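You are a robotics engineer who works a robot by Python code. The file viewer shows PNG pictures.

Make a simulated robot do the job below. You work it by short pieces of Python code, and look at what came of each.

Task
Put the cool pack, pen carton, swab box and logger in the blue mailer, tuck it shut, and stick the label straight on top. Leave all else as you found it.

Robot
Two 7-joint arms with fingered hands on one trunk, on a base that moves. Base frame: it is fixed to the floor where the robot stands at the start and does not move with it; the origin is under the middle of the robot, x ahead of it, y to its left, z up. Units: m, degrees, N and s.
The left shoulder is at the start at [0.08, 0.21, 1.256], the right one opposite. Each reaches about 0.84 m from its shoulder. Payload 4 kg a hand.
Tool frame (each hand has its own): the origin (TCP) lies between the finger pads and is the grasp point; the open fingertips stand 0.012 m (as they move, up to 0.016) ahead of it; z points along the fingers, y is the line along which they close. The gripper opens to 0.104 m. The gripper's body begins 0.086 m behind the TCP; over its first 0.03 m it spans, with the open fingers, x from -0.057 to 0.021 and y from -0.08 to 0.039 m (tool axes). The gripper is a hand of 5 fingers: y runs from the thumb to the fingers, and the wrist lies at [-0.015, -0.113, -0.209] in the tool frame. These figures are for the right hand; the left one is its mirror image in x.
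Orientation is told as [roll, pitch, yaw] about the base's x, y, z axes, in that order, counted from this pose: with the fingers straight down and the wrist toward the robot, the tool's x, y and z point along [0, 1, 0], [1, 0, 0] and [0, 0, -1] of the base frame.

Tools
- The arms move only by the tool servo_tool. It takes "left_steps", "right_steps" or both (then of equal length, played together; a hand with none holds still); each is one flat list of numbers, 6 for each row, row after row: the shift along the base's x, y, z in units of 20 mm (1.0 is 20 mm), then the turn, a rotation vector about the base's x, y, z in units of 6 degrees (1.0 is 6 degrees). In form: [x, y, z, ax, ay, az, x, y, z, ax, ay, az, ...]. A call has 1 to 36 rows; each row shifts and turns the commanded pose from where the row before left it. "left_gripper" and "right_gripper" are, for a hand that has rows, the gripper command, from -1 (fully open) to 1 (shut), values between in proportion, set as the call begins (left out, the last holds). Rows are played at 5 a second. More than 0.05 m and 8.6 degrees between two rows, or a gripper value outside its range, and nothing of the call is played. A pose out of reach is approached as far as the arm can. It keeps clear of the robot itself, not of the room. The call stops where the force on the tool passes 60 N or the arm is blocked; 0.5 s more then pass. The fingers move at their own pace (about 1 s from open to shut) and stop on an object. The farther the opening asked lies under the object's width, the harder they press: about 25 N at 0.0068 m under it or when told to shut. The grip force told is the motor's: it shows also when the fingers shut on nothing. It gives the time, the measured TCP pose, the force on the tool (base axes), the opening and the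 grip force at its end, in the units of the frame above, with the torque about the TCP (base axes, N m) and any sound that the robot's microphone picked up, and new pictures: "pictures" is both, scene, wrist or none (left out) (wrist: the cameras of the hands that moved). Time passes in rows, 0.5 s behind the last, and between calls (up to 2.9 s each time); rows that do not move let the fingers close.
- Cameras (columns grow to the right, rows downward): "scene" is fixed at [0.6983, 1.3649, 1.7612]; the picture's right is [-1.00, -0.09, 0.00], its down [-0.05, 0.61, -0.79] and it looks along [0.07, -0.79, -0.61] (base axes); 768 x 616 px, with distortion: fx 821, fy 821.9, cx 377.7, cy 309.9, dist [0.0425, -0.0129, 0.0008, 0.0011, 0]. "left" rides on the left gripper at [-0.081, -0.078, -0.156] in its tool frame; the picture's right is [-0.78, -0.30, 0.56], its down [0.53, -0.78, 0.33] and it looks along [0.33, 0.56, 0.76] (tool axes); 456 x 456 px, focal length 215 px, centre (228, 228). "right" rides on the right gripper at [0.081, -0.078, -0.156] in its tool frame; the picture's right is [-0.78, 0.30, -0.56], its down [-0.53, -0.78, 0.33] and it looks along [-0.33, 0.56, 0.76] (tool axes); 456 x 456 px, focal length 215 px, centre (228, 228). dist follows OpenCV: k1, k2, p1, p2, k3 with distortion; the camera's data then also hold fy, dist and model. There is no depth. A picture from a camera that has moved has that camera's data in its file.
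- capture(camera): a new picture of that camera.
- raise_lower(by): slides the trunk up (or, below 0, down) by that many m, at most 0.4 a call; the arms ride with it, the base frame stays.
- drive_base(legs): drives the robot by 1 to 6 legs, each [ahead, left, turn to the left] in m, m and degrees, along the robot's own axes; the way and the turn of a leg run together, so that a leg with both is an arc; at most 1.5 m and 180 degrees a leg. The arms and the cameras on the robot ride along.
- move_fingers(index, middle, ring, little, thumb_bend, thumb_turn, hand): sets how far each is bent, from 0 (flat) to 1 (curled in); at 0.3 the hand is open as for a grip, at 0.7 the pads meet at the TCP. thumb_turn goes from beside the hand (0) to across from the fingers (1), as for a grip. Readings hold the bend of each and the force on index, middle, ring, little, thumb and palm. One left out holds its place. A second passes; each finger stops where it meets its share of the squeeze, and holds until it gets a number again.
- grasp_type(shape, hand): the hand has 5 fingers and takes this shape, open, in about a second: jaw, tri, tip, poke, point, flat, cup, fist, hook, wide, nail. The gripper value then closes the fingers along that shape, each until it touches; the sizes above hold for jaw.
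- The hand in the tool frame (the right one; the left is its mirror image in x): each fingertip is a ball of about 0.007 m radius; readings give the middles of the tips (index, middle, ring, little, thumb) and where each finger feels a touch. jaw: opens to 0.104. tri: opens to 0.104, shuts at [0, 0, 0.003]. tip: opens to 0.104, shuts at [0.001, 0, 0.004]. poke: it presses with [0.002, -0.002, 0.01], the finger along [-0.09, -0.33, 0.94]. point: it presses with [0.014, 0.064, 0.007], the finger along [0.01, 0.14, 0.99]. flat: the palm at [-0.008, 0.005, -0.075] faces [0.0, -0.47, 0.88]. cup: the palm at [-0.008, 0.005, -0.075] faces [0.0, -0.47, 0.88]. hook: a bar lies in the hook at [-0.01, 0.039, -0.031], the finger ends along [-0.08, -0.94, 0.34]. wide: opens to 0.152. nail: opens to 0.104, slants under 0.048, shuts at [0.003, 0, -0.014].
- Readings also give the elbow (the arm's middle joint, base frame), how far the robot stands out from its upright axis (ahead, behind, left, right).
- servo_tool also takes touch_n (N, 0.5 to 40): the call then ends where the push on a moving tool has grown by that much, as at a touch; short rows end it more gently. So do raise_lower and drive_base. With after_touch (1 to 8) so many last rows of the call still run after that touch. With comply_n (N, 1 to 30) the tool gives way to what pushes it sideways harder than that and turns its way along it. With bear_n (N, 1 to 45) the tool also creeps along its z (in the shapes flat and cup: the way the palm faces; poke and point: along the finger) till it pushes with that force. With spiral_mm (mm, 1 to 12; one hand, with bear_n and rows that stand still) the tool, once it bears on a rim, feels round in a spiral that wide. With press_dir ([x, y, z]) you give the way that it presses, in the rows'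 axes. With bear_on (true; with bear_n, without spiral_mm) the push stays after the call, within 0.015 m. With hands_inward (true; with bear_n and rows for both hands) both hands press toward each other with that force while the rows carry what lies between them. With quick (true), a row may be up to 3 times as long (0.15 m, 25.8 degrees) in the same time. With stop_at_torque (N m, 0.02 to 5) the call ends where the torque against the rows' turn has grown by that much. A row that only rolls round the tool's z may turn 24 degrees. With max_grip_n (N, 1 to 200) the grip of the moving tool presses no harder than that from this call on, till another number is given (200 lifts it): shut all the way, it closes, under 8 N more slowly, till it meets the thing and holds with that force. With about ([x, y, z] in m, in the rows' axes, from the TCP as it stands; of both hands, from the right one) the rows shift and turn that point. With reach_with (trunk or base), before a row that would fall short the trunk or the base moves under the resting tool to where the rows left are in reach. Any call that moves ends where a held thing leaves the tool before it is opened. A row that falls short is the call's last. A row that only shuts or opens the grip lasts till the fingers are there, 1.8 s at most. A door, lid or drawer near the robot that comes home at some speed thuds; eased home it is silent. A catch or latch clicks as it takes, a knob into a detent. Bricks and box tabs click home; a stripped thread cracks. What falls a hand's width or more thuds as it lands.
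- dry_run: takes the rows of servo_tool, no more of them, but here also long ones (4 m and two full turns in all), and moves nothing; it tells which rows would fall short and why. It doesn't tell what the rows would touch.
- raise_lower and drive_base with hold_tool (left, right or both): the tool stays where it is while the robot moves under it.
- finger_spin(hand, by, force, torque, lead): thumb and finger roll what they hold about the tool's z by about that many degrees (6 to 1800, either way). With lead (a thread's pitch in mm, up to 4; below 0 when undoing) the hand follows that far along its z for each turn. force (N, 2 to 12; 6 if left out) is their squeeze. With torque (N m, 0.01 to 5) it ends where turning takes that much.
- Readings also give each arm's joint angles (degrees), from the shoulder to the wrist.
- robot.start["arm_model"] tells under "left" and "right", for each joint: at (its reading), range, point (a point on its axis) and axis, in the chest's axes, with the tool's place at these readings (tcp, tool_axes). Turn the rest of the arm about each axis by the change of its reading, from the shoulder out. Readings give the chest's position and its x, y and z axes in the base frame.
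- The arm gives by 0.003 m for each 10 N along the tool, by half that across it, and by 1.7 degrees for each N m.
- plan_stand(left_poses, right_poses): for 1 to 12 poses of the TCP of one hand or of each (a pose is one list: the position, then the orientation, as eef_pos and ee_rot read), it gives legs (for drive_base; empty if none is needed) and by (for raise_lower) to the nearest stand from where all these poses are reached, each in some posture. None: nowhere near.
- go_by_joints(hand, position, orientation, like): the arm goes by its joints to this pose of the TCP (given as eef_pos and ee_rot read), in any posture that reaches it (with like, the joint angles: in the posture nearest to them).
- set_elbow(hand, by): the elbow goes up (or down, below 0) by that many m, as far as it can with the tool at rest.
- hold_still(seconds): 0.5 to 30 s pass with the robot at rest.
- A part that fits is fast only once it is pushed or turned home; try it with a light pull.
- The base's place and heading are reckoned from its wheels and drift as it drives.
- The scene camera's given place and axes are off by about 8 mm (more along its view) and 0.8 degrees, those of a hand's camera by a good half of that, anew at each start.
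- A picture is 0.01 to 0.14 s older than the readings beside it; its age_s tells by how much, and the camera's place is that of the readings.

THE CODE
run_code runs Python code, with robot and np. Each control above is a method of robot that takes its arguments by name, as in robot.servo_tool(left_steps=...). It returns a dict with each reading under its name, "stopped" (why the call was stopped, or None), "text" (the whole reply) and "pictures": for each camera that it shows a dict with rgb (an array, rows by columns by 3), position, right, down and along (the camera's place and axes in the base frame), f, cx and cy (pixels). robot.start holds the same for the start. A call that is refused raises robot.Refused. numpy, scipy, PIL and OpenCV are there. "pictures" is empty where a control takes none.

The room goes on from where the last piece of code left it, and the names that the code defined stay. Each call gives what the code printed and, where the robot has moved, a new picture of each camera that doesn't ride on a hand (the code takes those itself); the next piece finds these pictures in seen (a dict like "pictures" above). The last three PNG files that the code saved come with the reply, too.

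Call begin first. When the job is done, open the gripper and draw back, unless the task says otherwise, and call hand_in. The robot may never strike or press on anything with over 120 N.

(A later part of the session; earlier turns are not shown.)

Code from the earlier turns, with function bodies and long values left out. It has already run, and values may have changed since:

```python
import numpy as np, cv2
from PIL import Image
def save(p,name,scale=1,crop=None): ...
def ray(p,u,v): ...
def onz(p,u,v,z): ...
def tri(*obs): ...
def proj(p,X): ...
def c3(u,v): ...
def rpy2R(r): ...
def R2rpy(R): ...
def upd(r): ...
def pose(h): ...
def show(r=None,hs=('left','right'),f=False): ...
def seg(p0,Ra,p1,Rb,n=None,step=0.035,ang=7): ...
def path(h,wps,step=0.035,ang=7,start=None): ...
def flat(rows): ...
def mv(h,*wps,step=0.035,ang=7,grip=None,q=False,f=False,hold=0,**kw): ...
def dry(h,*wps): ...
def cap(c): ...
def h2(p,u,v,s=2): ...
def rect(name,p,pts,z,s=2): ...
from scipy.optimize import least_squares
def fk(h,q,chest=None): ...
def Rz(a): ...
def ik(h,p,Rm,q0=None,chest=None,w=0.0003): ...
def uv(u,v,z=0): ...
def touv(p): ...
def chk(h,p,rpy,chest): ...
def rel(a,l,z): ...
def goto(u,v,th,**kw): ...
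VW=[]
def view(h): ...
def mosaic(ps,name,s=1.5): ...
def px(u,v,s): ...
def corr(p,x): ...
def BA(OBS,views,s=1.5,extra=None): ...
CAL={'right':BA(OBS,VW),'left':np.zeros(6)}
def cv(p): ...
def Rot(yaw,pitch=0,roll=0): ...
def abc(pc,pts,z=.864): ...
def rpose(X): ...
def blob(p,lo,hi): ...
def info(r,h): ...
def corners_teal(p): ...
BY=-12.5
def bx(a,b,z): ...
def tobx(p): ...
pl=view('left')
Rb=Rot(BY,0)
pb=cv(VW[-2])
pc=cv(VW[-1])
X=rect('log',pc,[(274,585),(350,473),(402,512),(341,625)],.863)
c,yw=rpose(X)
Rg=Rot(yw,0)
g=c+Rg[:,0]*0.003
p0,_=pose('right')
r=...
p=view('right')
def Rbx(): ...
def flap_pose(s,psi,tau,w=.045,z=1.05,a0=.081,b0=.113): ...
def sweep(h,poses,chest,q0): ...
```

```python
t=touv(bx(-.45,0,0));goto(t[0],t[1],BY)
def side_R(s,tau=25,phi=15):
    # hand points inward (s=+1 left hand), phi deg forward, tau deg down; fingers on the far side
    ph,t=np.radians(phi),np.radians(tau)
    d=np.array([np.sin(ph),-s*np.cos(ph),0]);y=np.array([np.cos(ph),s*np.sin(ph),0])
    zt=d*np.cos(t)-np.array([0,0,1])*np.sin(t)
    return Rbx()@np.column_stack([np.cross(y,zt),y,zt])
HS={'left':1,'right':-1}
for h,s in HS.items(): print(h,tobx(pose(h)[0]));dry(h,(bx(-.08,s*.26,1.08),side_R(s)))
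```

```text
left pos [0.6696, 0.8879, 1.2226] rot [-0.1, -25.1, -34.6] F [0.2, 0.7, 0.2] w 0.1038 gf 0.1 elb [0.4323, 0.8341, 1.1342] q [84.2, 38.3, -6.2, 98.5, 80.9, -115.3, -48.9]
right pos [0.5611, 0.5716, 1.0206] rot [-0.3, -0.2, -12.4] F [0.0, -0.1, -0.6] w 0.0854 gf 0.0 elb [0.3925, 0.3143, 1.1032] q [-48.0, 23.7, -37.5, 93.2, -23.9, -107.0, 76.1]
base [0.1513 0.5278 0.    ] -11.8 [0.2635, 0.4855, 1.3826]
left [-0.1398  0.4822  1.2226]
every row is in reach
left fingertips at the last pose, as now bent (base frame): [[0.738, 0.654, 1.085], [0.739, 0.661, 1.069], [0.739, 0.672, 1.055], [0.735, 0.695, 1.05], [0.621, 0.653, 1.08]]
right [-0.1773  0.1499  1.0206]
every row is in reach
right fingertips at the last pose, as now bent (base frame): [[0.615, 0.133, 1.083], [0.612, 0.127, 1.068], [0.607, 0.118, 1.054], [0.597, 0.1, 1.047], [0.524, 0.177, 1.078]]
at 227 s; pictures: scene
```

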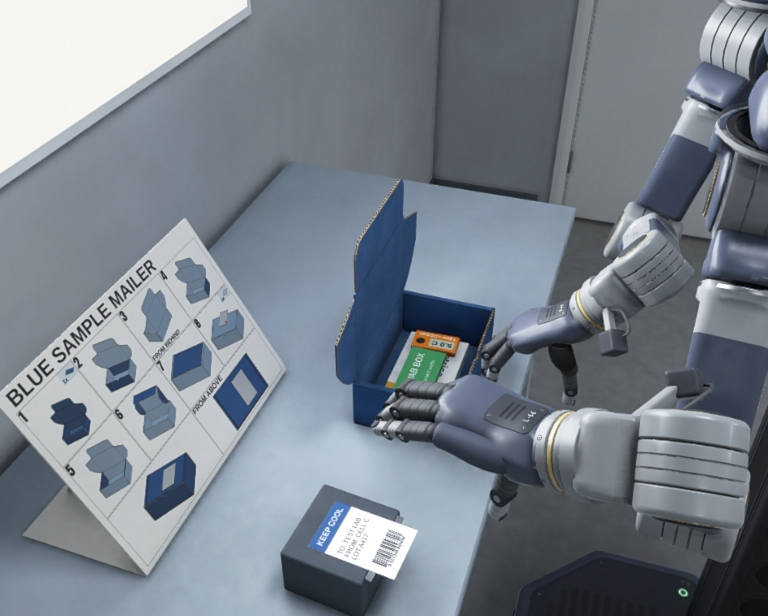

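```python
mv('right',(bx(-.17,-.05,1.07),Rot(BY+10,-20)),grip=-1);pR1=view('right')
mv('right',(bx(-.06,-.26,1.05),side_R(-1)));pR2=view('right')
mv('left',(bx(-.17,.25,1.12),Rot(BY-10,-20)),(bx(-.17,.05,1.07),Rot(BY-10,-20)));pL1=view('left')
mv('left',(bx(-.06,.26,1.05),side_R(1)));pL2=view('left')
def pair(a,b,name):
    Image.fromarray(np.hstack([cv2.resize(p['rgb'],None,fx=2,fy=2,interpolation=cv2.INTER_CUBIC) for p in(a,b)])).save(name)
pair(pL1,pR1,'a.png');pair(pL2,pR2,'b.png')
```

```text
| right joints allow a turn about the tool's z of: [50.0, -100.0]
right pos [0.5263, 0.3755, 1.0697] rot [0.0, -19.7, -2.6] F [-0.1, 1.2, -0.1] w 0.1041 gf 0.0 elb [0.1359, 0.1706, 1.1463] q [-38.2, -34.7, -23.8, 135.0, -56.1, -63.1, 52.2]
  | right joints allow a turn about the tool's z of: [150.0, -120.0]
right pos [0.5847, 0.1464, 1.0491] rot [65.1, -0.2, -27.8] F [-0.3, 0.2, -0.1] w 0.1041 gf 0.0 elb [0.1246, 0.16, 1.1544] q [-47.2, -39.4, 64.6, 98.4, 107.7, -51.0, -11.6]
  | left hand out of reach, approached as far as the arm can: row 8 (row 8: the arm would meet the robot's body; short by 0.016 m and 1.0 degrees)
  | left joints allow a turn about the tool's z of: [20.0, 0.0]
left pos [0.5974, 0.6812, 1.1278] rot [0.3, -20.0, -23.6] F [0.4, 0.0, 0.2] w 0.1038 gf 0.0 elb [0.3361, 0.5414, 1.1134] q [84.6, -24.0, -10.8, 144.1, 55.4, -105.2, -63.4]
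  | left joints allow a turn about the tool's z of: [150.0, -200.0]
left pos [0.6988, 0.6532, 1.0482] rot [-65.1, 0.2, 2.9] F [0.3, 0.1, 0.3] w 0.1038 gf 0.2 elb [0.3594, 0.6364, 1.085] q [79.9, -4.3, -24.7, 97.8, 68.5, -92.2, -12.2]
at 239 s; pictures: scene, a.png, b.png
```

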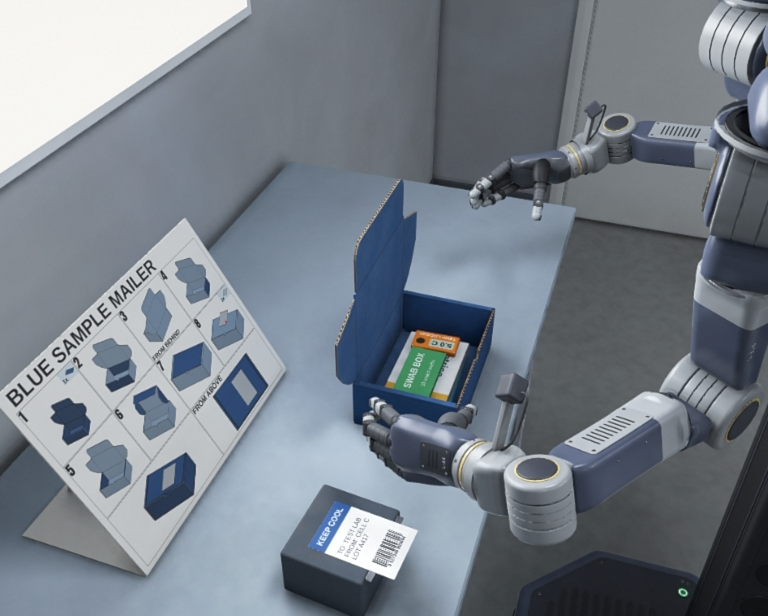

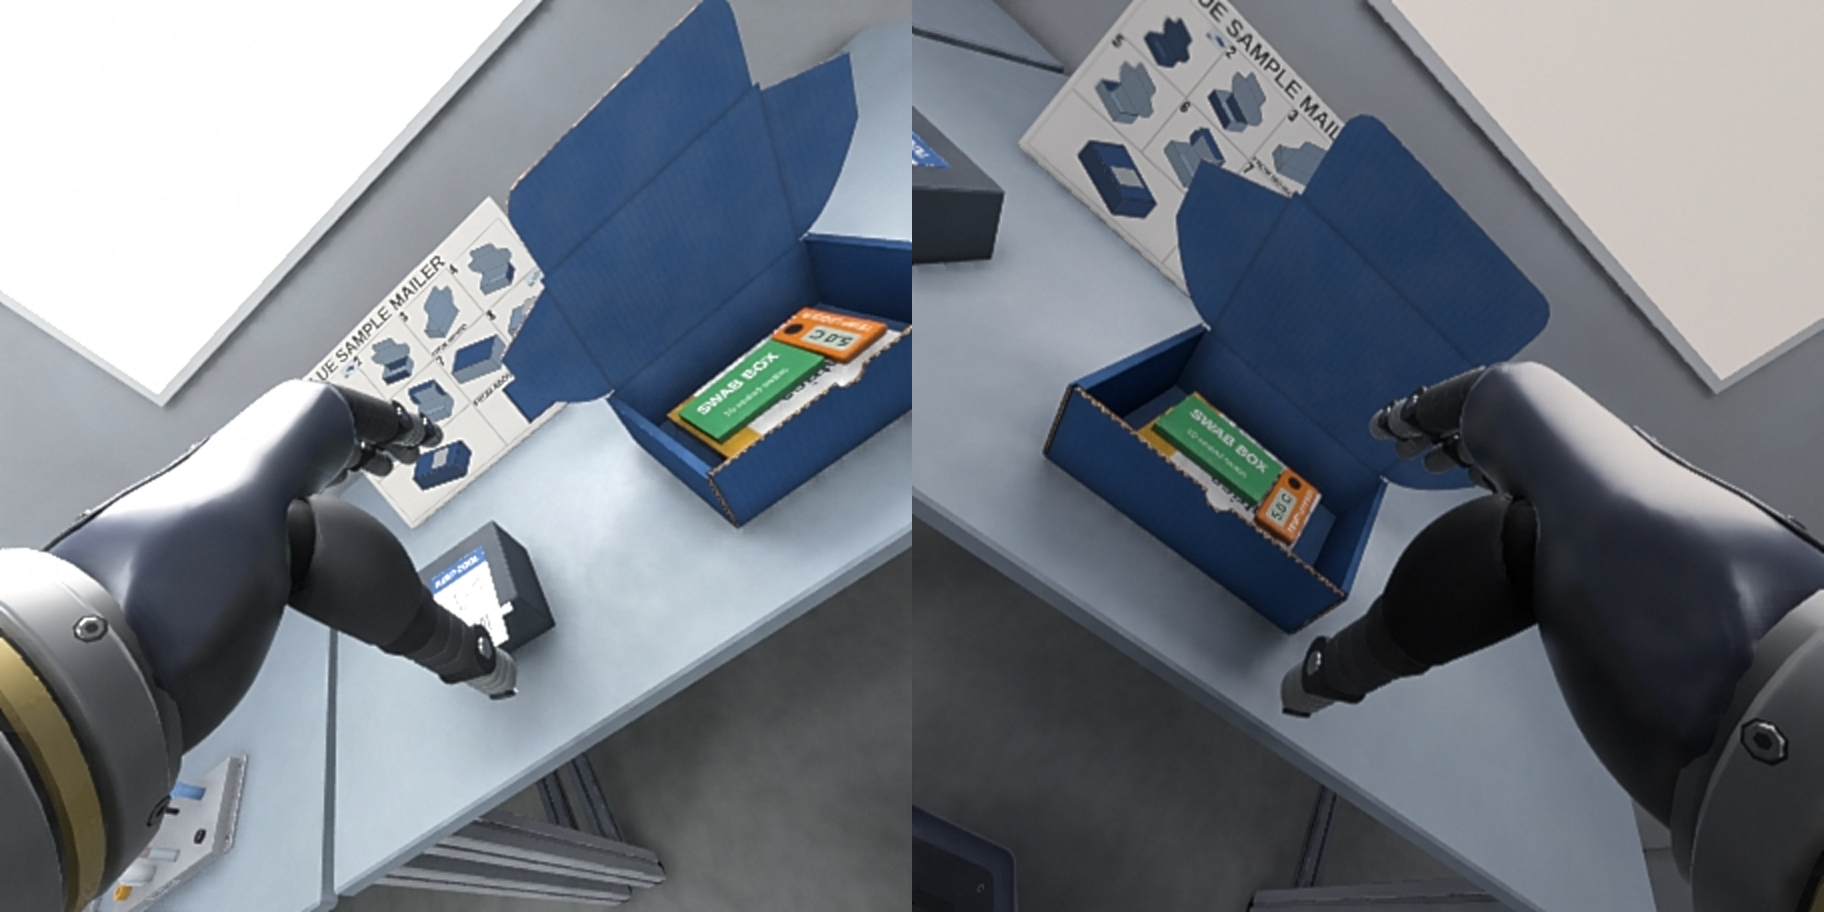

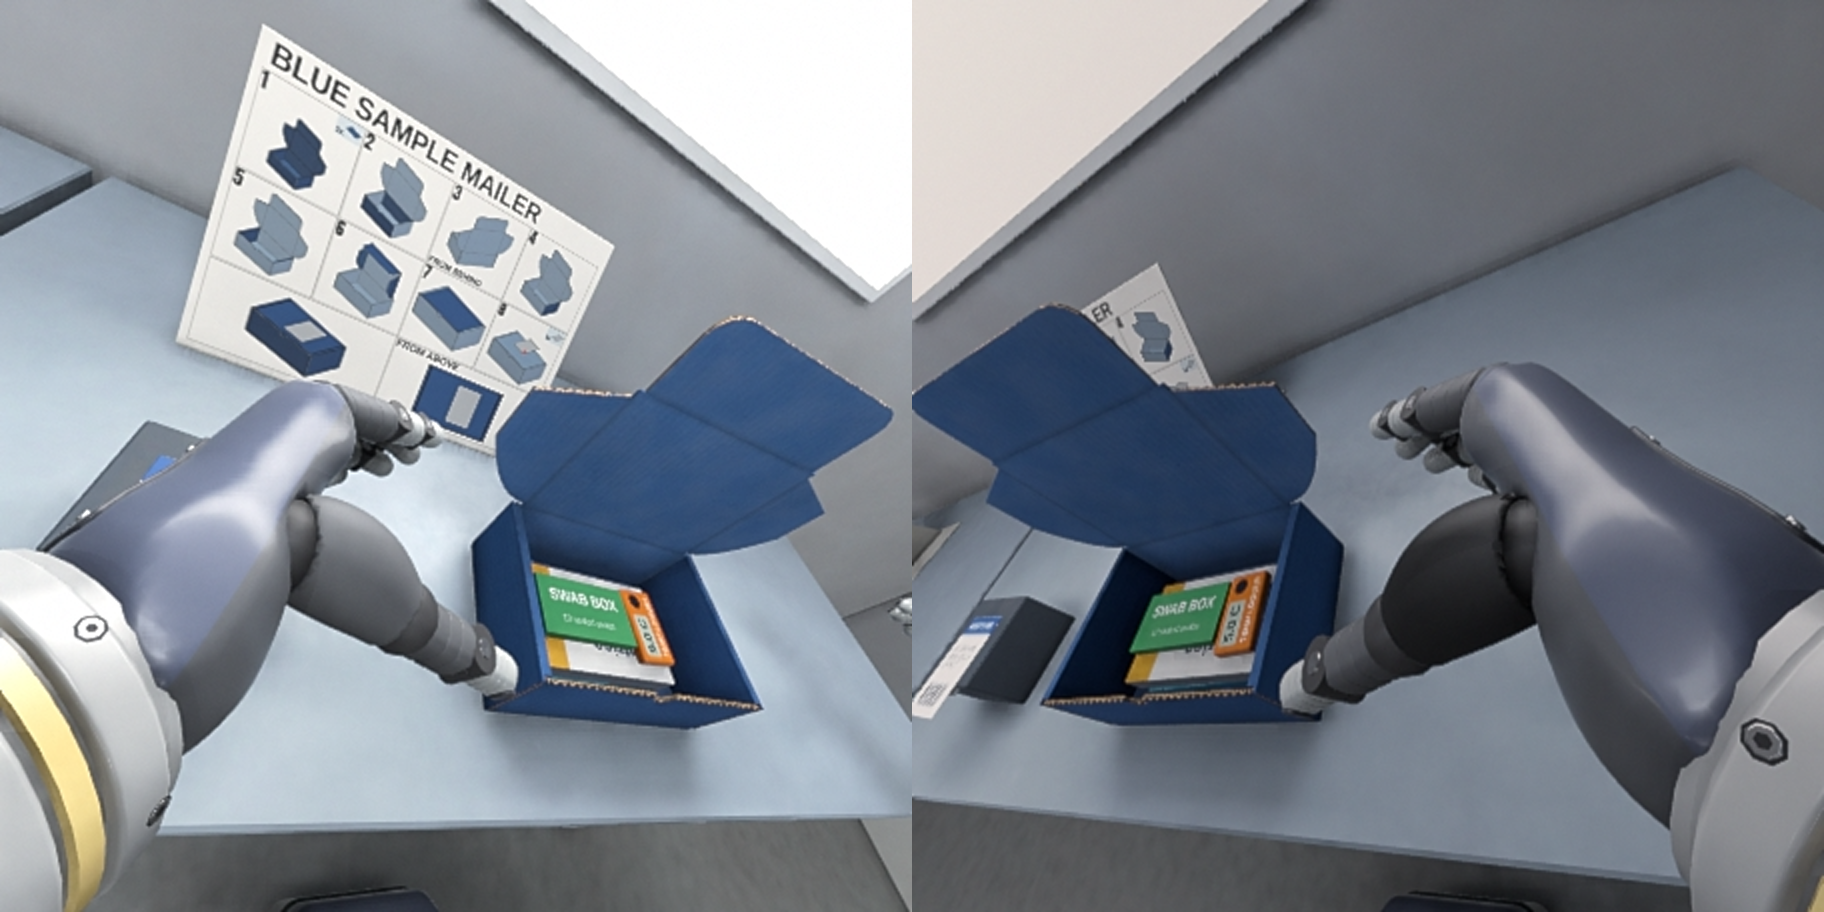

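```python
Sc=cap('scene');Sc['tcp']=(np.zeros(3),np.eye(3));Sc['hand']='scene'
views={'L1':pL1,'R1':pR1,'L2':pL2,'R2':pR2,'S':Sc}
O={'dot':dict(L1=(794,329),R1=(382,484),L2=(634,600),R2=(330,587),S=(422,340)),
'LC':dict(L1=(544,275),R1=(393,193),L2=(645,390),R2=(81,461),S=(355,293)),
'RC':dict(L1=(753,85),L2=(814,473),R2=(247,383)),
'LF':dict(L1=(503,362),R1=(292,160),L2=(528,386),R2=(74,502),S=(336,344)),
'RF':dict(L1=(849,53),L2=(823,513),R2=(365,384),S=(416,212)),
'FLb':dict(L1=(740,526),R1=(131,453),L2=(484,709),R2=(196,725),S=(454,446)),
'FRb':dict(R1=(379,633),L2=(692,729),R2=(407,720)),
'FLt':dict(L1=(708,477),R1=(158,385),R2=(128,704),S=(457,406)),
'FRt':dict(R1=(435,595),L2=(763,709),R2=(345,692),S=(494,309)),
'cardTR':dict(L1=(490,196),L2=(614,244),R2=(246,263),S=(185,218)),
'cardBL':dict(L1=(411,527),R1=(107,145),L2=(177,340),S=(147,576)),
'swab':dict(L1=(720,439),R1=(243,424),L2=(546,632),R2=(219,650)),
'BLt':dict(L1=(608,397),R1=(289,325),L2=(514,503),R2=(210,550)),
'BRt':dict(L1=(808,234),R1=(474,480),L2=(692,556),R2=(391,503)),
'disp':dict(L1=(494,521),R1=(92,192),R2=(116,597),S=(325,485)),
'tuckL':dict(L1=(510,195),R1=(452,116),L2=(742,317)),
'tuckR':dict(R1=(637,310),L2=(891,412),R2=(144,305),S=(401,180))}
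def BA2(O,views,prior):
    pxs=lambda k,q: q if k=='S' else px(*q,2)
    names=list(O);X0=[tri(*[(views[k],*pxs(k,q)) for k,q in O[n].items()])[0] for n in names]
    ix={'left':0,'right':6,'scene':12}
    def f(x):
        cs={k:corr(p,x[ix[p['hand']]:ix[p['hand']]+6]) for k,p in views.items()};res=[]
        for j,n in enumerate(names):
            for k,q in O[n].items(): res+=list((proj(cs[k],x[18+3*j:21+3*j])-pxs(k,q))*(0.25 if n.startswith('tuck') else 1))
        zc=[(x[18+3*names.index(n)+2]-.85)/.001 for n in('FLb','FRb')]
        return np.r_[np.array(res)/0.7,zc,x[:3]/0.004,x[3:6]/0.007,(x[6:9]-prior[:3])/0.002,(x[9:12]-prior[3:])/0.004,x[12:15]/0.02,x[15:18]/0.02]
    x0=np.r_[np.zeros(6),prior,np.zeros(6),np.ravel(X0)]
    sol=least_squares(f,x0,loss='soft_l1');print('rms',np.sqrt(np.mean(sol.fun[:-20]**2))*.7)
    for k,i in ix.items(): print(k,sol.x[i:i+3],np.degrees(sol.x[i+3:i+6]))
    return {k:sol.x[i:i+6] for k,i in ix.items()},{n:sol.x[18+3*j:21+3*j] for j,n in enumerate(names)}
C2,PT=BA2(O,views,CAL['right'])
for n,X in PT.items(): print(n,tobx(X))
```

```text
rms 0.6091351835054399
left [-0.0054 -0.007  -0.0022] [-0.4552 -0.1625 -0.1333]
right [-0.0058  0.0019  0.0074] [ 0.0101 -0.8236 -0.3094]
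scene [-0.0147  0.0335 -0.0024] [-0.4336 -0.0993  0.3991]
dot [ 0.0218 -0.0447  0.8979]
LC [0.0797 0.1089 1.0884]
RC [ 0.0756 -0.1075  1.0893]
LF [0.0812 0.1866 1.0524]
RF [ 0.0748 -0.186   1.0541]
FLb [-0.079   0.1252  0.8501]
FRb [-0.0823 -0.1225  0.8518]
FLt [-0.0791  0.1257  0.9312]
FRt [-0.0827 -0.1224  0.9328]
cardTR [0.3787 0.0401 1.1143]
cardBL [0.2438 0.4643 0.8485]
swab [-0.0259  0.082   0.8948]
BLt [0.078  0.1226 0.9322]
BRt [ 0.0768 -0.1243  0.9326]
disp [0.0562 0.3094 0.9166]
tuckL [0.0752 0.0986 1.1605]
tuckR [ 0.0758 -0.095   1.1611]
at 239 s; pictures: none, as the robot has not moved
```

```python
CAL.update(C2)
BC=bx(-.001,0.0005,0);BY=-13.2
HA,HZ,LW,LL,FW=.078,.934,.108,.155,.078
def mv2(L=None,R=None,step=0.02,ang=5,hold=0,q=False,f=False,**kw):
    W={'left':L,'right':R};W={h:w for h,w in W.items() if w}
    n=max(len(w) for w in W.values());cur={h:pose(h) for h in W};rows={h:[] for h in W}
    for i in range(n):
        tg={}
        for h,w in W.items():
            x=w[min(i,len(w)-1)];tg[h]=(np.array(x[0],float) if x[0] is not None else cur[h][0],x[1] if x[1] is not None else cur[h][1])
        m=max(len(seg(*cur[h],*tg[h],step=step,ang=ang)) for h in W)
        for h in W: rows[h]+=seg(*cur[h],*tg[h],n=m);cur[h]=tg[h]
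    for h in W: rows[h]+=[[0]*6]*hold
    while any(rows.values()):
        a={h+'_steps':flat(rows[h][:36]) for h in W};rows={h:rows[h][36:] for h in W}
        r=upd(robot.servo_tool(**a,**kw))
        if r['stopped']: break
    if not q or r['stopped']:
        show(r,tuple(W),f)
        for h in W:
            if f: info(r,h)
    return r
def tipoff(h,i=1):
    t=np.array([[0.006,.0585,.003],[-.011,.059,.004],[-.028,.06,0]][i]);t[0]*=(-1 if h=='left' else 1);return t
def push_pose(h,psi,w=.052,nn=.009,z=1.012,tau=25,phi=15):
    s=HS[h];ps=np.radians(psi)
    f=np.array([-np.sin(ps),s*np.cos(ps),0]);n=np.array([np.cos(ps),s*np.sin(ps),0])
    Rm=side_R(s,tau,phi)
    return bx(*(np.array([HA,s*LW,z])+w*f+nn*n))-Rm@tipoff(h),Rm
def both(fn,args): return dict(L=[fn('left',*a) for a in args],R=[fn('right',*a) for a in args])
r=mv2(**both(push_pose,[(0,.125,.03),(0,.052,.03)]),f=True)
def look(name='b.png'):
    global pl,pr
    pl,pr=view('left'),view('right');pair(pl,pr,name)
look()
```

```text
| left joints allow a turn about the tool's z of: [150.0, -180.0]
  | right joints allow a turn about the tool's z of: [0.0, 0.0]
left pos [0.7836, 0.5145, 1.0248] rot [-64.9, 0.2, 1.9] F [0.6, 0.0, 0.0] w 0.1039 gf 0.0 elb [0.3652, 0.6708, 1.0817] q [58.5, 0.6, -40.1, 89.3, 66.9, -57.3, -2.6]
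   ff [0.9, 0.0, 0.0, 0.0, 0.0, 0.0] bend [0.3, 0.3, 0.3, 0.3, 0.3, 0.97] tips [[-0.005, 0.0589, 0.0035], [0.0113, 0.0583, 0.0042], [0.0273, 0.0599, -0.0005], [0.0434, 0.057, -0.0189], [-0.0007, -0.0596, 0.0017]]
right pos [0.7218, 0.2371, 1.0231] rot [65.1, 0.0, -28.1] F [-0.4, -0.2, 0.4] w 0.1041 gf 0.0 elb [0.2315, 0.1336, 1.1215] q [-80.4, -27.9, 71.5, 91.0, 89.1, -28.3, 5.5]
   ff [0.2, 0.0, 0.0, 0.1, 0.1, 0.1] bend [0.3, 0.3, 0.3, 0.33, 0.3, 0.97] tips [[0.0069, 0.0589, 0.0033], [-0.0108, 0.0593, 0.0039], [-0.0283, 0.059, 0.0016], [-0.0414, 0.0537, -0.017], [-0.0004, -0.0584, 0.0017]]
   mean None torque [-0.07, 0.03, 0.0] touch [[-0.0104, 0.0319, -0.0476], None, None, None, None]
   mean None torque [0.0, 0.02, 0.01] touch None
at 242 s; pictures: scene, b.png
```

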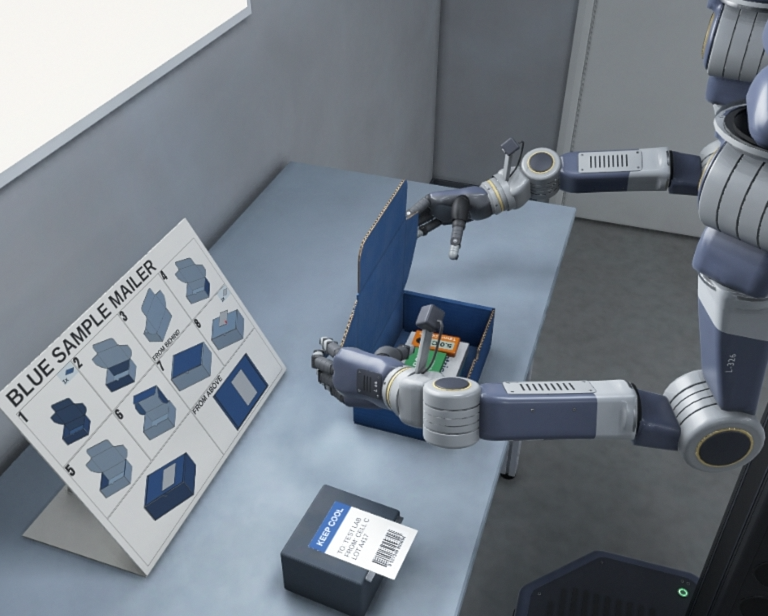

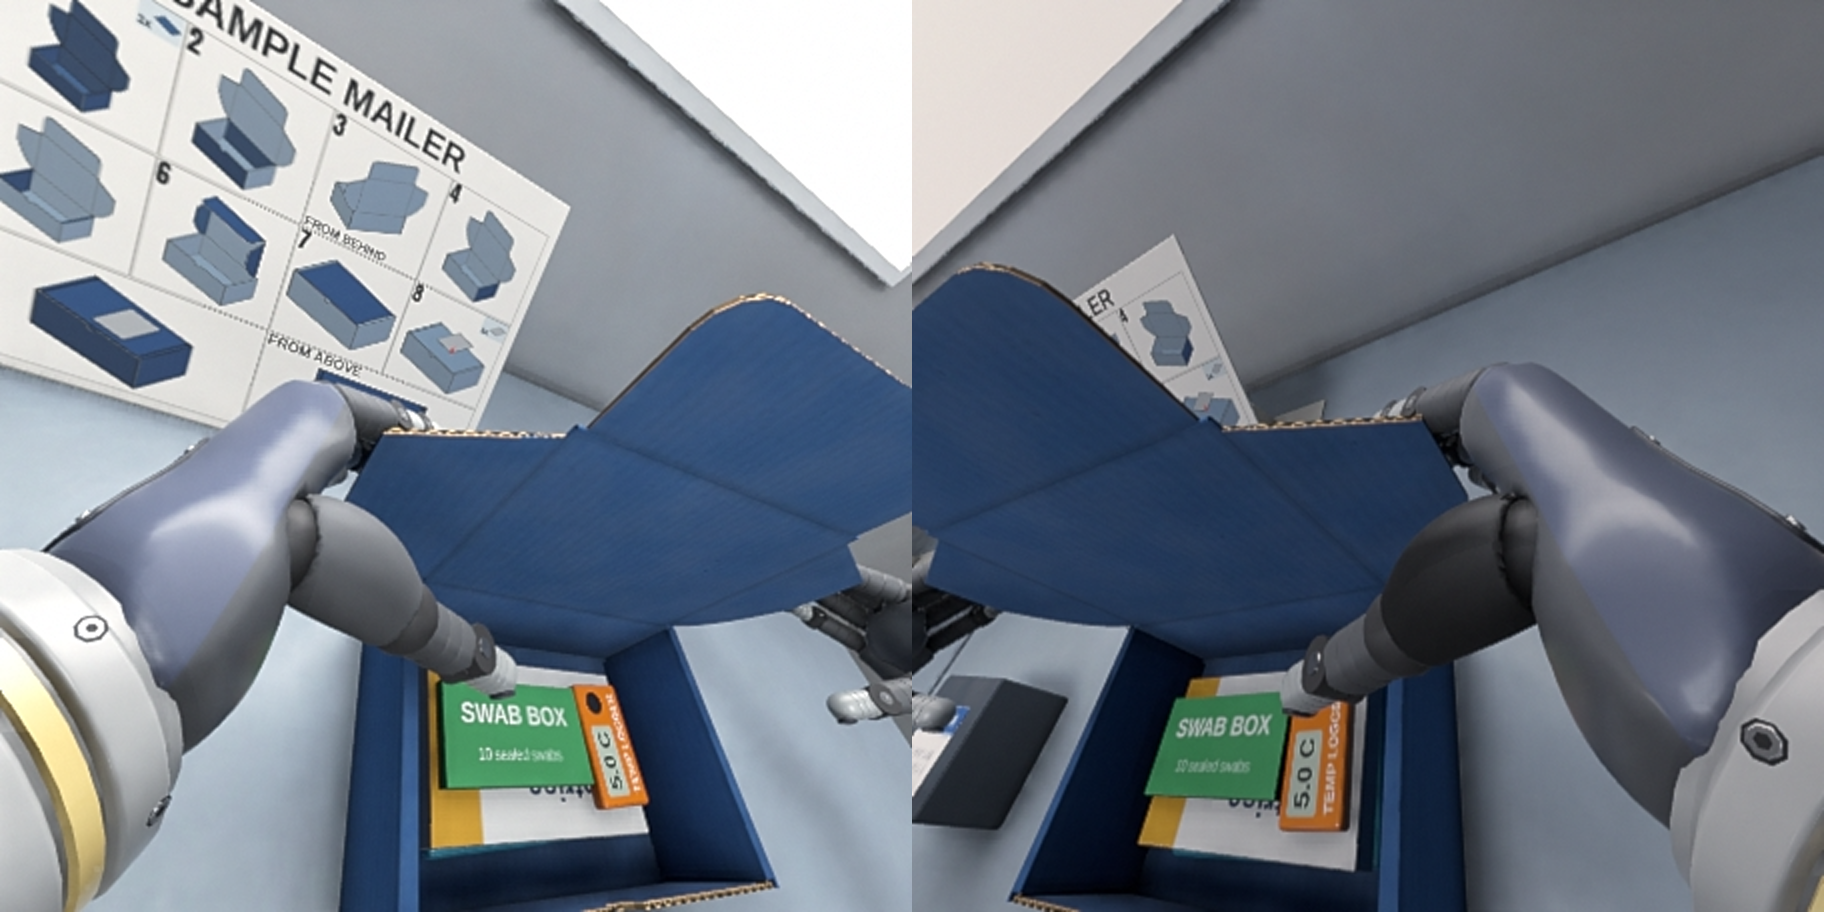

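```python
r=mv2(**both(push_pose,[(0,.075,.05,1.012,22,8)]),step=0.01,q=True)
for h in HS: r=upd(robot.move_fingers(index=.5,middle=.5,ring=.5,little=.45,hand=h));show(r,(h,),True)
def tipoff(h,i=1): return np.array([.011*HS[h],.0335,.004])
def pp(h,psi,w=.058,nn=.009,z=1.012,tau=22,phi=8): return push_pose(h,psi,w,nn,z,tau,phi)
r=mv2(**both(pp,[(0,.058,.02),(0,),(15,),(30,),(45,)]),step=0.005,hold=3,f=True)
look()
```

```text
left pos [0.8076, 0.5443, 1.0241] rot [-68.2, -0.2, -5.1] F [0.3, -1.1, 0.3] w 0.0963 gf 0.1 elb [0.4133, 0.7242, 1.0871] q [59.8, 14.3, -43.9, 75.8, 82.5, -62.0, -8.9]
   ff [0.0, 0.1, 0.1, 0.0, 0.1, 0.1] bend [0.34, 0.5, 0.49, 0.45, 0.33, 0.97] tips [[-0.0071, 0.0511, 0.0051], [0.0107, 0.0334, 0.0037], [0.0285, 0.0333, -0.0002], [0.0425, 0.0417, -0.0128], [-0.0007, -0.0596, 0.0017]]
right pos [0.7264, 0.2016, 1.0237] rot [67.8, -0.1, -21.5] F [0.4, -1.2, 0.4] w 0.096 gf 0.0 elb [0.254, 0.1223, 1.1207] q [-92.1, -29.2, 89.0, 79.9, 103.9, -42.5, -8.7]
   ff [0.0, 0.0, 0.1, 0.1, 0.0, 0.1] bend [0.34, 0.46, 0.43, 0.46, 0.33, 0.97] tips [[0.0073, 0.0517, 0.005], [-0.011, 0.0372, 0.0057], [-0.0279, 0.0427, 0.0034], [-0.0422, 0.0398, -0.0121], [-0.0004, -0.0584, 0.0017]]
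  | left joints allow a turn about the tool's z of: [110.0, -200.0]
  | right joints allow a turn about the tool's z of: [10.0, -60.0]
left pos [0.7471, 0.531, 1.0209] rot [-67.6, 0.0, -5.2] F [0.6, -0.1, 0.8] w 0.096 gf 0.6 elb [0.36, 0.6617, 1.083] q [66.6, -1.0, -40.0, 88.1, 71.7, -71.0, -10.7]
   ff [0.0, 0.1, 0.5, 0.0, 0.0, 0.0] bend [0.34, 0.5, 0.49, 0.45, 0.33, 0.97] tips [[-0.0071, 0.0511, 0.0051], [0.0107, 0.0334, 0.0037], [0.0265, 0.0354, -0.0009], [0.0422, 0.0433, -0.0137], [-0.0007, -0.0596, 0.0017]]
right pos [0.6761, 0.24, 1.0237] rot [68.2, 0.1, -21.0] F [1.3, 0.4, 0.0] w 0.0827 gf 1.3 elb [0.1999, 0.1465, 1.1189] q [-69.3, -27.8, 67.6, 91.0, 100.4, -41.4, -8.1]
   ff [0.0, 0.1, 1.0, 0.0, 0.1, 0.0] bend [0.45, 0.51, 0.51, 0.46, 0.33, 0.97] tips [[0.0065, 0.0381, 0.0049], [-0.0124, 0.0319, 0.0043], [-0.0272, 0.0319, -0.0003], [-0.0432, 0.0409, -0.0124], [-0.0004, -0.0584, 0.0017]]
   mean [0.49, -0.1, -0.06] torque [-0.04, -0.02, -0.01] touch [None, None, [0.0274, 0.029, -0.0004], None, None]
   mean [0.91, -0.56, 0.0] torque [0.05, -0.03, 0.02] touch [None, None, [-0.027, 0.0268, 0.0], None, None]
at 251 s; pictures: scene, b.png
```

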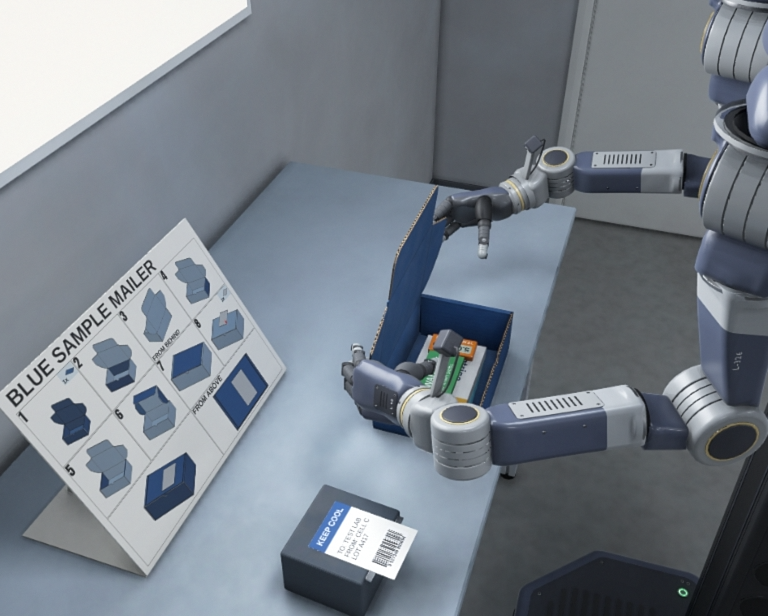

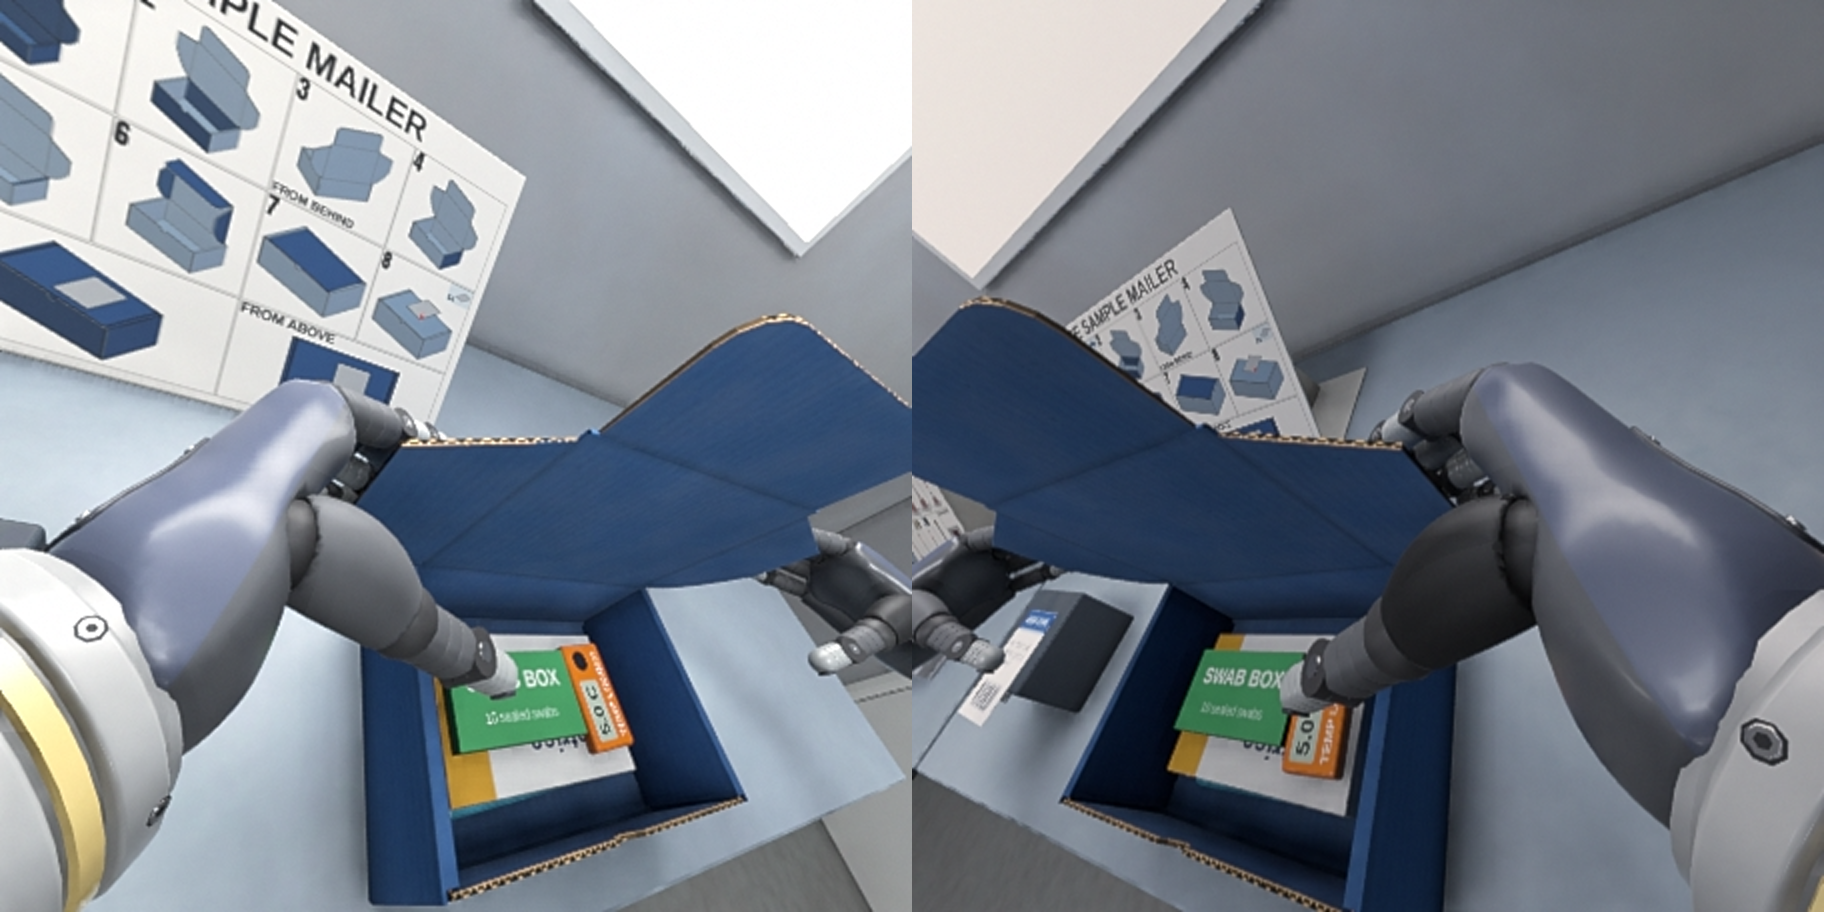

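```python
r=mv2(**both(pp,[(20,.062,.012),(10,.125,.02)]),step=0.006,q=True)
r=mv2(L=[(bx(-.06,.26,1.05),side_R(1))],R=[(bx(-.06,-.26,1.05),side_R(-1))],left_gripper=-1,right_gripper=-1)
look()
```

```text
| left joints allow a turn about the tool's z of: [150.0, -200.0]
  | right joints allow a turn about the tool's z of: [160.0, -120.0]
left pos [0.7037, 0.6533, 1.0519] rot [-65.2, 0.3, 2.0] F [0.2, -1.3, -0.2] w 0.1023 gf 0.1 elb [0.3617, 0.6429, 1.0839] q [84.2, -2.7, -29.8, 96.9, 69.1, -92.7, -11.5]
right pos [0.5858, 0.1481, 1.0505] rot [64.9, -0.5, -28.5] F [-1.4, 0.8, 0.3] w 0.097 gf 0.0 elb [0.1256, 0.1772, 1.1484] q [-43.7, -37.3, 63.6, 99.6, 104.5, -52.3, -10.7]
at 257 s; pictures: scene, b.png
```

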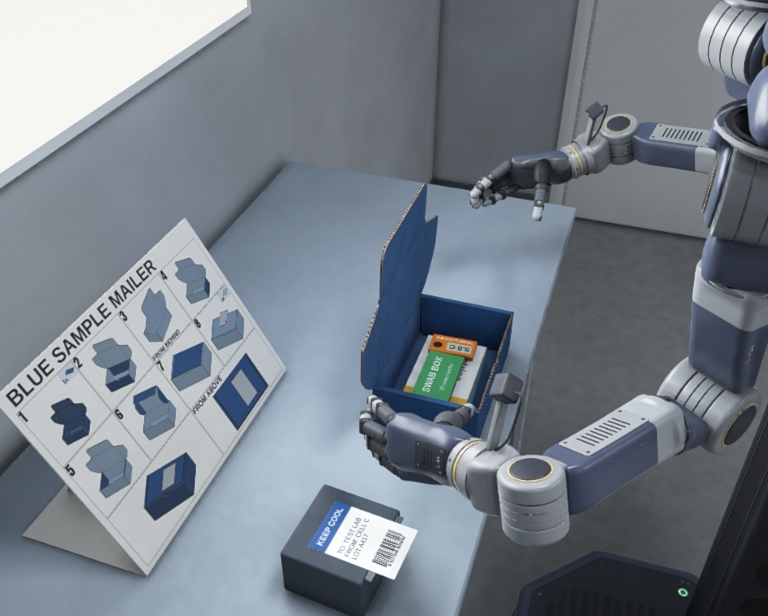

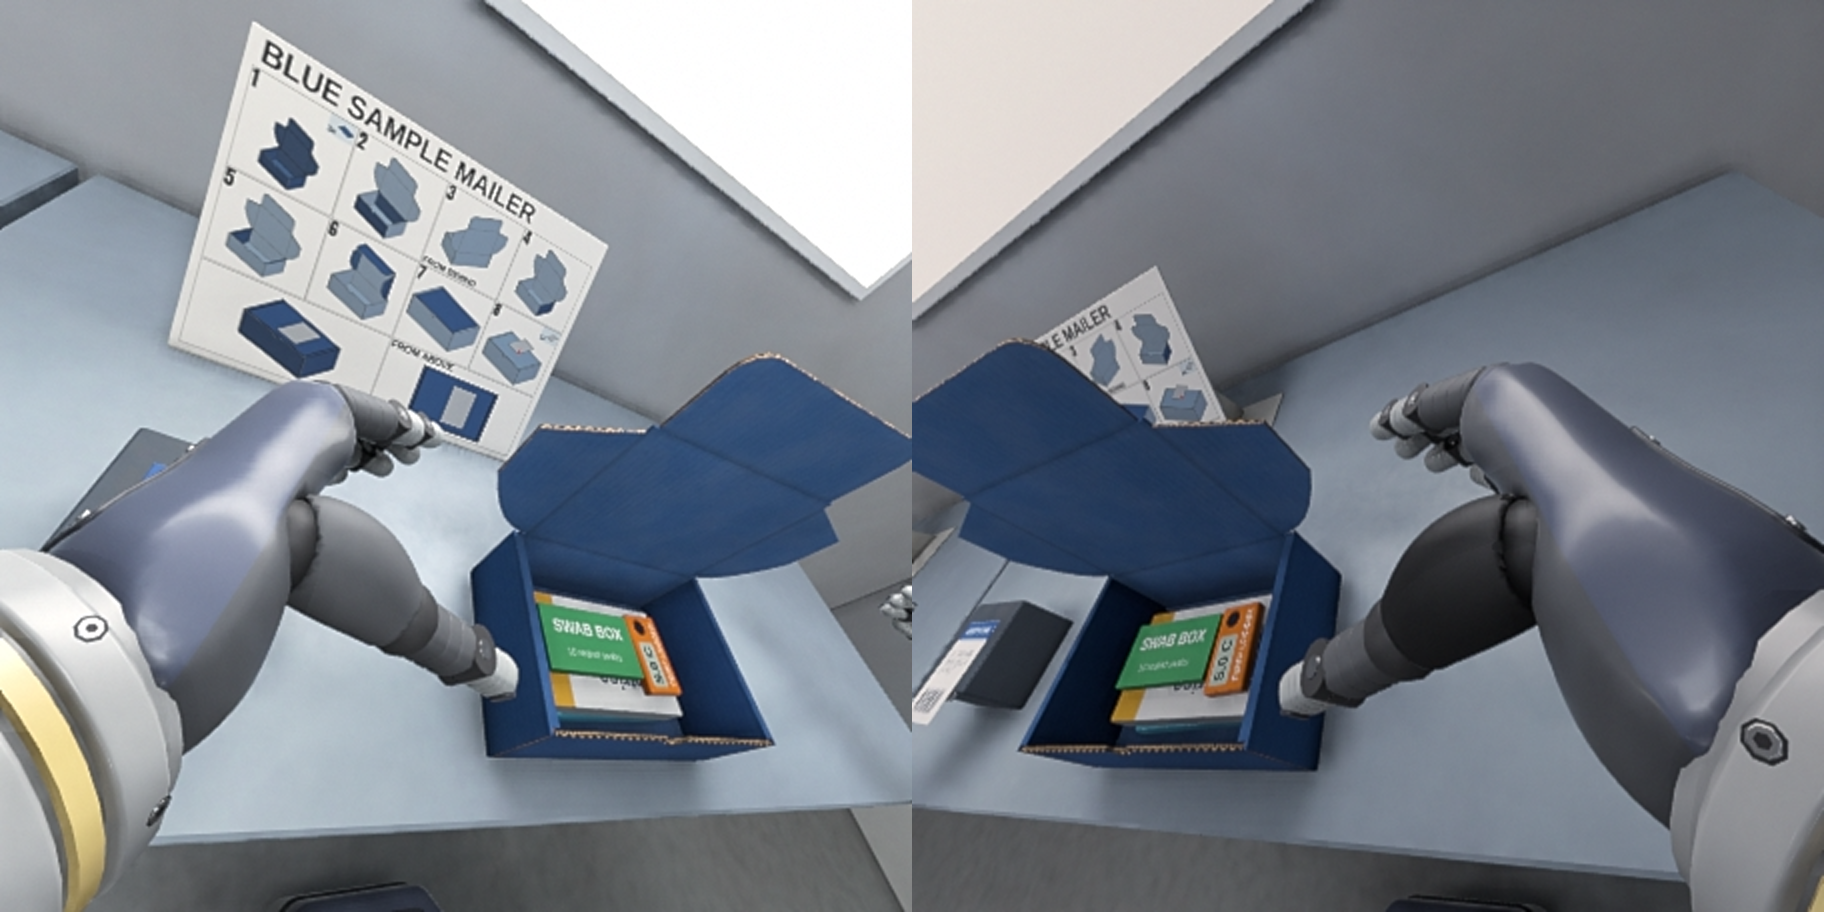

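```python
BW,BD=.1243,.0795
def mpts(x):
    da,db,dy,th,pL,pR,pT=x;t=np.radians(th)
    sd=np.array([-np.cos(t),0,np.sin(t)]);nd=np.array([-np.sin(t),0,-np.cos(t)]);H=np.array([HA,0,HZ]);b=np.array([0,1.,0])
    M={'FLb':[-BD,BW,.85],'FRb':[-BD,-BW,.85],'BLb':[BD,BW,.85],'BRb':[BD,-BW,.85],'FLt':[-BD,BW,.9325],'FRt':[-BD,-BW,.9325],'BLt':[BD,BW,.9325],'BRt':[BD,-BW,.9325]}
    for k,s,ps in(('L',1,pL),('R',-1,pR)):
        f=s*b*np.cos(np.radians(ps))+nd*np.sin(np.radians(ps));c=H+s*LW*b
        M[k+'H']=c;M[k+'C']=c+LL*sd;M[k+'F']=c+.1195*sd+FW*f;M[k+'G']=c+.077*sd+FW*f;M[k+'K']=c+.025*sd+.042*f
        g=sd*np.cos(np.radians(pT))+nd*np.sin(np.radians(pT))
        M['tuck'+k]=H+LL*sd+s*.097*b+.0725*g;M['tip'+k]=H+LL*sd+s*.08*b+.078*g
    return {k:bx(*(Rz(dy)@np.array(v,float)+[da,db,0])) for k,v in M.items()}
EDG=[('FLb','FRb'),('FLb','BLb'),('FRb','BRb'),('FLt','FRt'),('FLt','BLt'),('FRt','BRt'),('BLt','BRt'),('FLt','FLb'),('FRt','FRb'),('LC','RC'),('tipL','tipR')]+[(k+a,k+b) for k in'LR' for a,b in('HC','CF','FG','GK','KH')]+[(k+'C','tuck'+k) for k in'LR']+[('tip'+k,'tuck'+k) for k in'LR']
MX=np.array([0,0,0,90,0,0,0.])
def scene():
    p=cap('scene');p['tcp']=(np.zeros(3),np.eye(3));p['hand']='scene';return p
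def fit(obs,x0=None):
    x0=np.array(MX if x0 is None else x0,float);sg=np.array([.05,.05,20,60,60,60,60])
    def f(x):
        M=mpts(x);res=[]
        for p,d in obs:
            c=cv(p)
            for n,q in d.items(): res+=list(proj(c,M[n])-(q if p['hand']=='scene' else px(*q,2)))
        return np.r_[res,(x-x0)/sg]
    s=least_squares(f,x0,loss='soft_l1',x_scale=sg);print('fit',s.x.round(4),'rms',np.sqrt(np.mean(s.fun[:-7]**2)).round(2));return s.x
def draw(p,x,s=2):
    im=cv2.resize(p['rgb'],None,fx=s,fy=s,interpolation=cv2.INTER_CUBIC);M=mpts(x);c=cv(p)
    for a,b in EDG:
        if min((M[k]-c['position'])@c['along'] for k in(a,b))<.02: continue
        A,B=[tuple(int(v) for v in np.clip((proj(c,M[k])+.5)*s,-5000,5000)) for k in(a,b)];cv2.line(im,A,B,(255,60,60),1,cv2.LINE_AA)
    return im
MX=fit([(pl,dict(FLb=(488,756),FRb=(702,760),FRt=(775,744),LC=(656,427),RC=(831,501),LF=(543,426),RF=(838,541),BRt=(699,579))),
        (pr,dict(FLb=(184,768),FRb=(403,770),FLt=(106,749),LC=(53,497),RC=(241,421),LF=(47,535),RF=(356,422),BLt=(197,577)))])
def rebase():
    global BC,BY,MX
    BC=bx(MX[0],MX[1],0);BY=BY+MX[2];MX[:3]=0;print('box at',touv(BC),BY)
BC0,BY0=BC.copy(),BY
rebase()
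mv('left',(bx(-.10,.16,1.05),Rot(BY-25,-5)),(bx(-BD,.05,1.0),Rot(BY)),grip=-.1,f=True)
look()
```

```text
fit [-0.0313 -0.0011 -0.1779 88.6824  1.3383  2.0377  0.    ] rms 1.47
box at [0.5719 0.5264 0.    ] -13.377939424123308
  | left joints allow a turn about the tool's z of: [260.0, 0.0]
left pos [0.6033, 0.4631, 0.9974] rot [0.0, 0.4, -13.7] F [-0.3, 0.2, -0.6] w 0.0562 gf 0.0 elb [0.2362, 0.6277, 1.1253] q [35.0, -28.9, -59.2, 119.7, -33.4, -66.9, 13.6]
   ff [0.0, 0.0, 0.0, 0.0, 0.0, 0.0] bend [0.48, 0.48, 0.48, 0.48, 0.49, 1.0] tips [[-0.0061, 0.0353, 0.004], [0.0113, 0.0356, 0.004], [0.0281, 0.0372, 0.0007], [0.0419, 0.0376, -0.012], [-0.0008, -0.0365, 0.0027]]
at 264 s; pictures: scene, b.png
```

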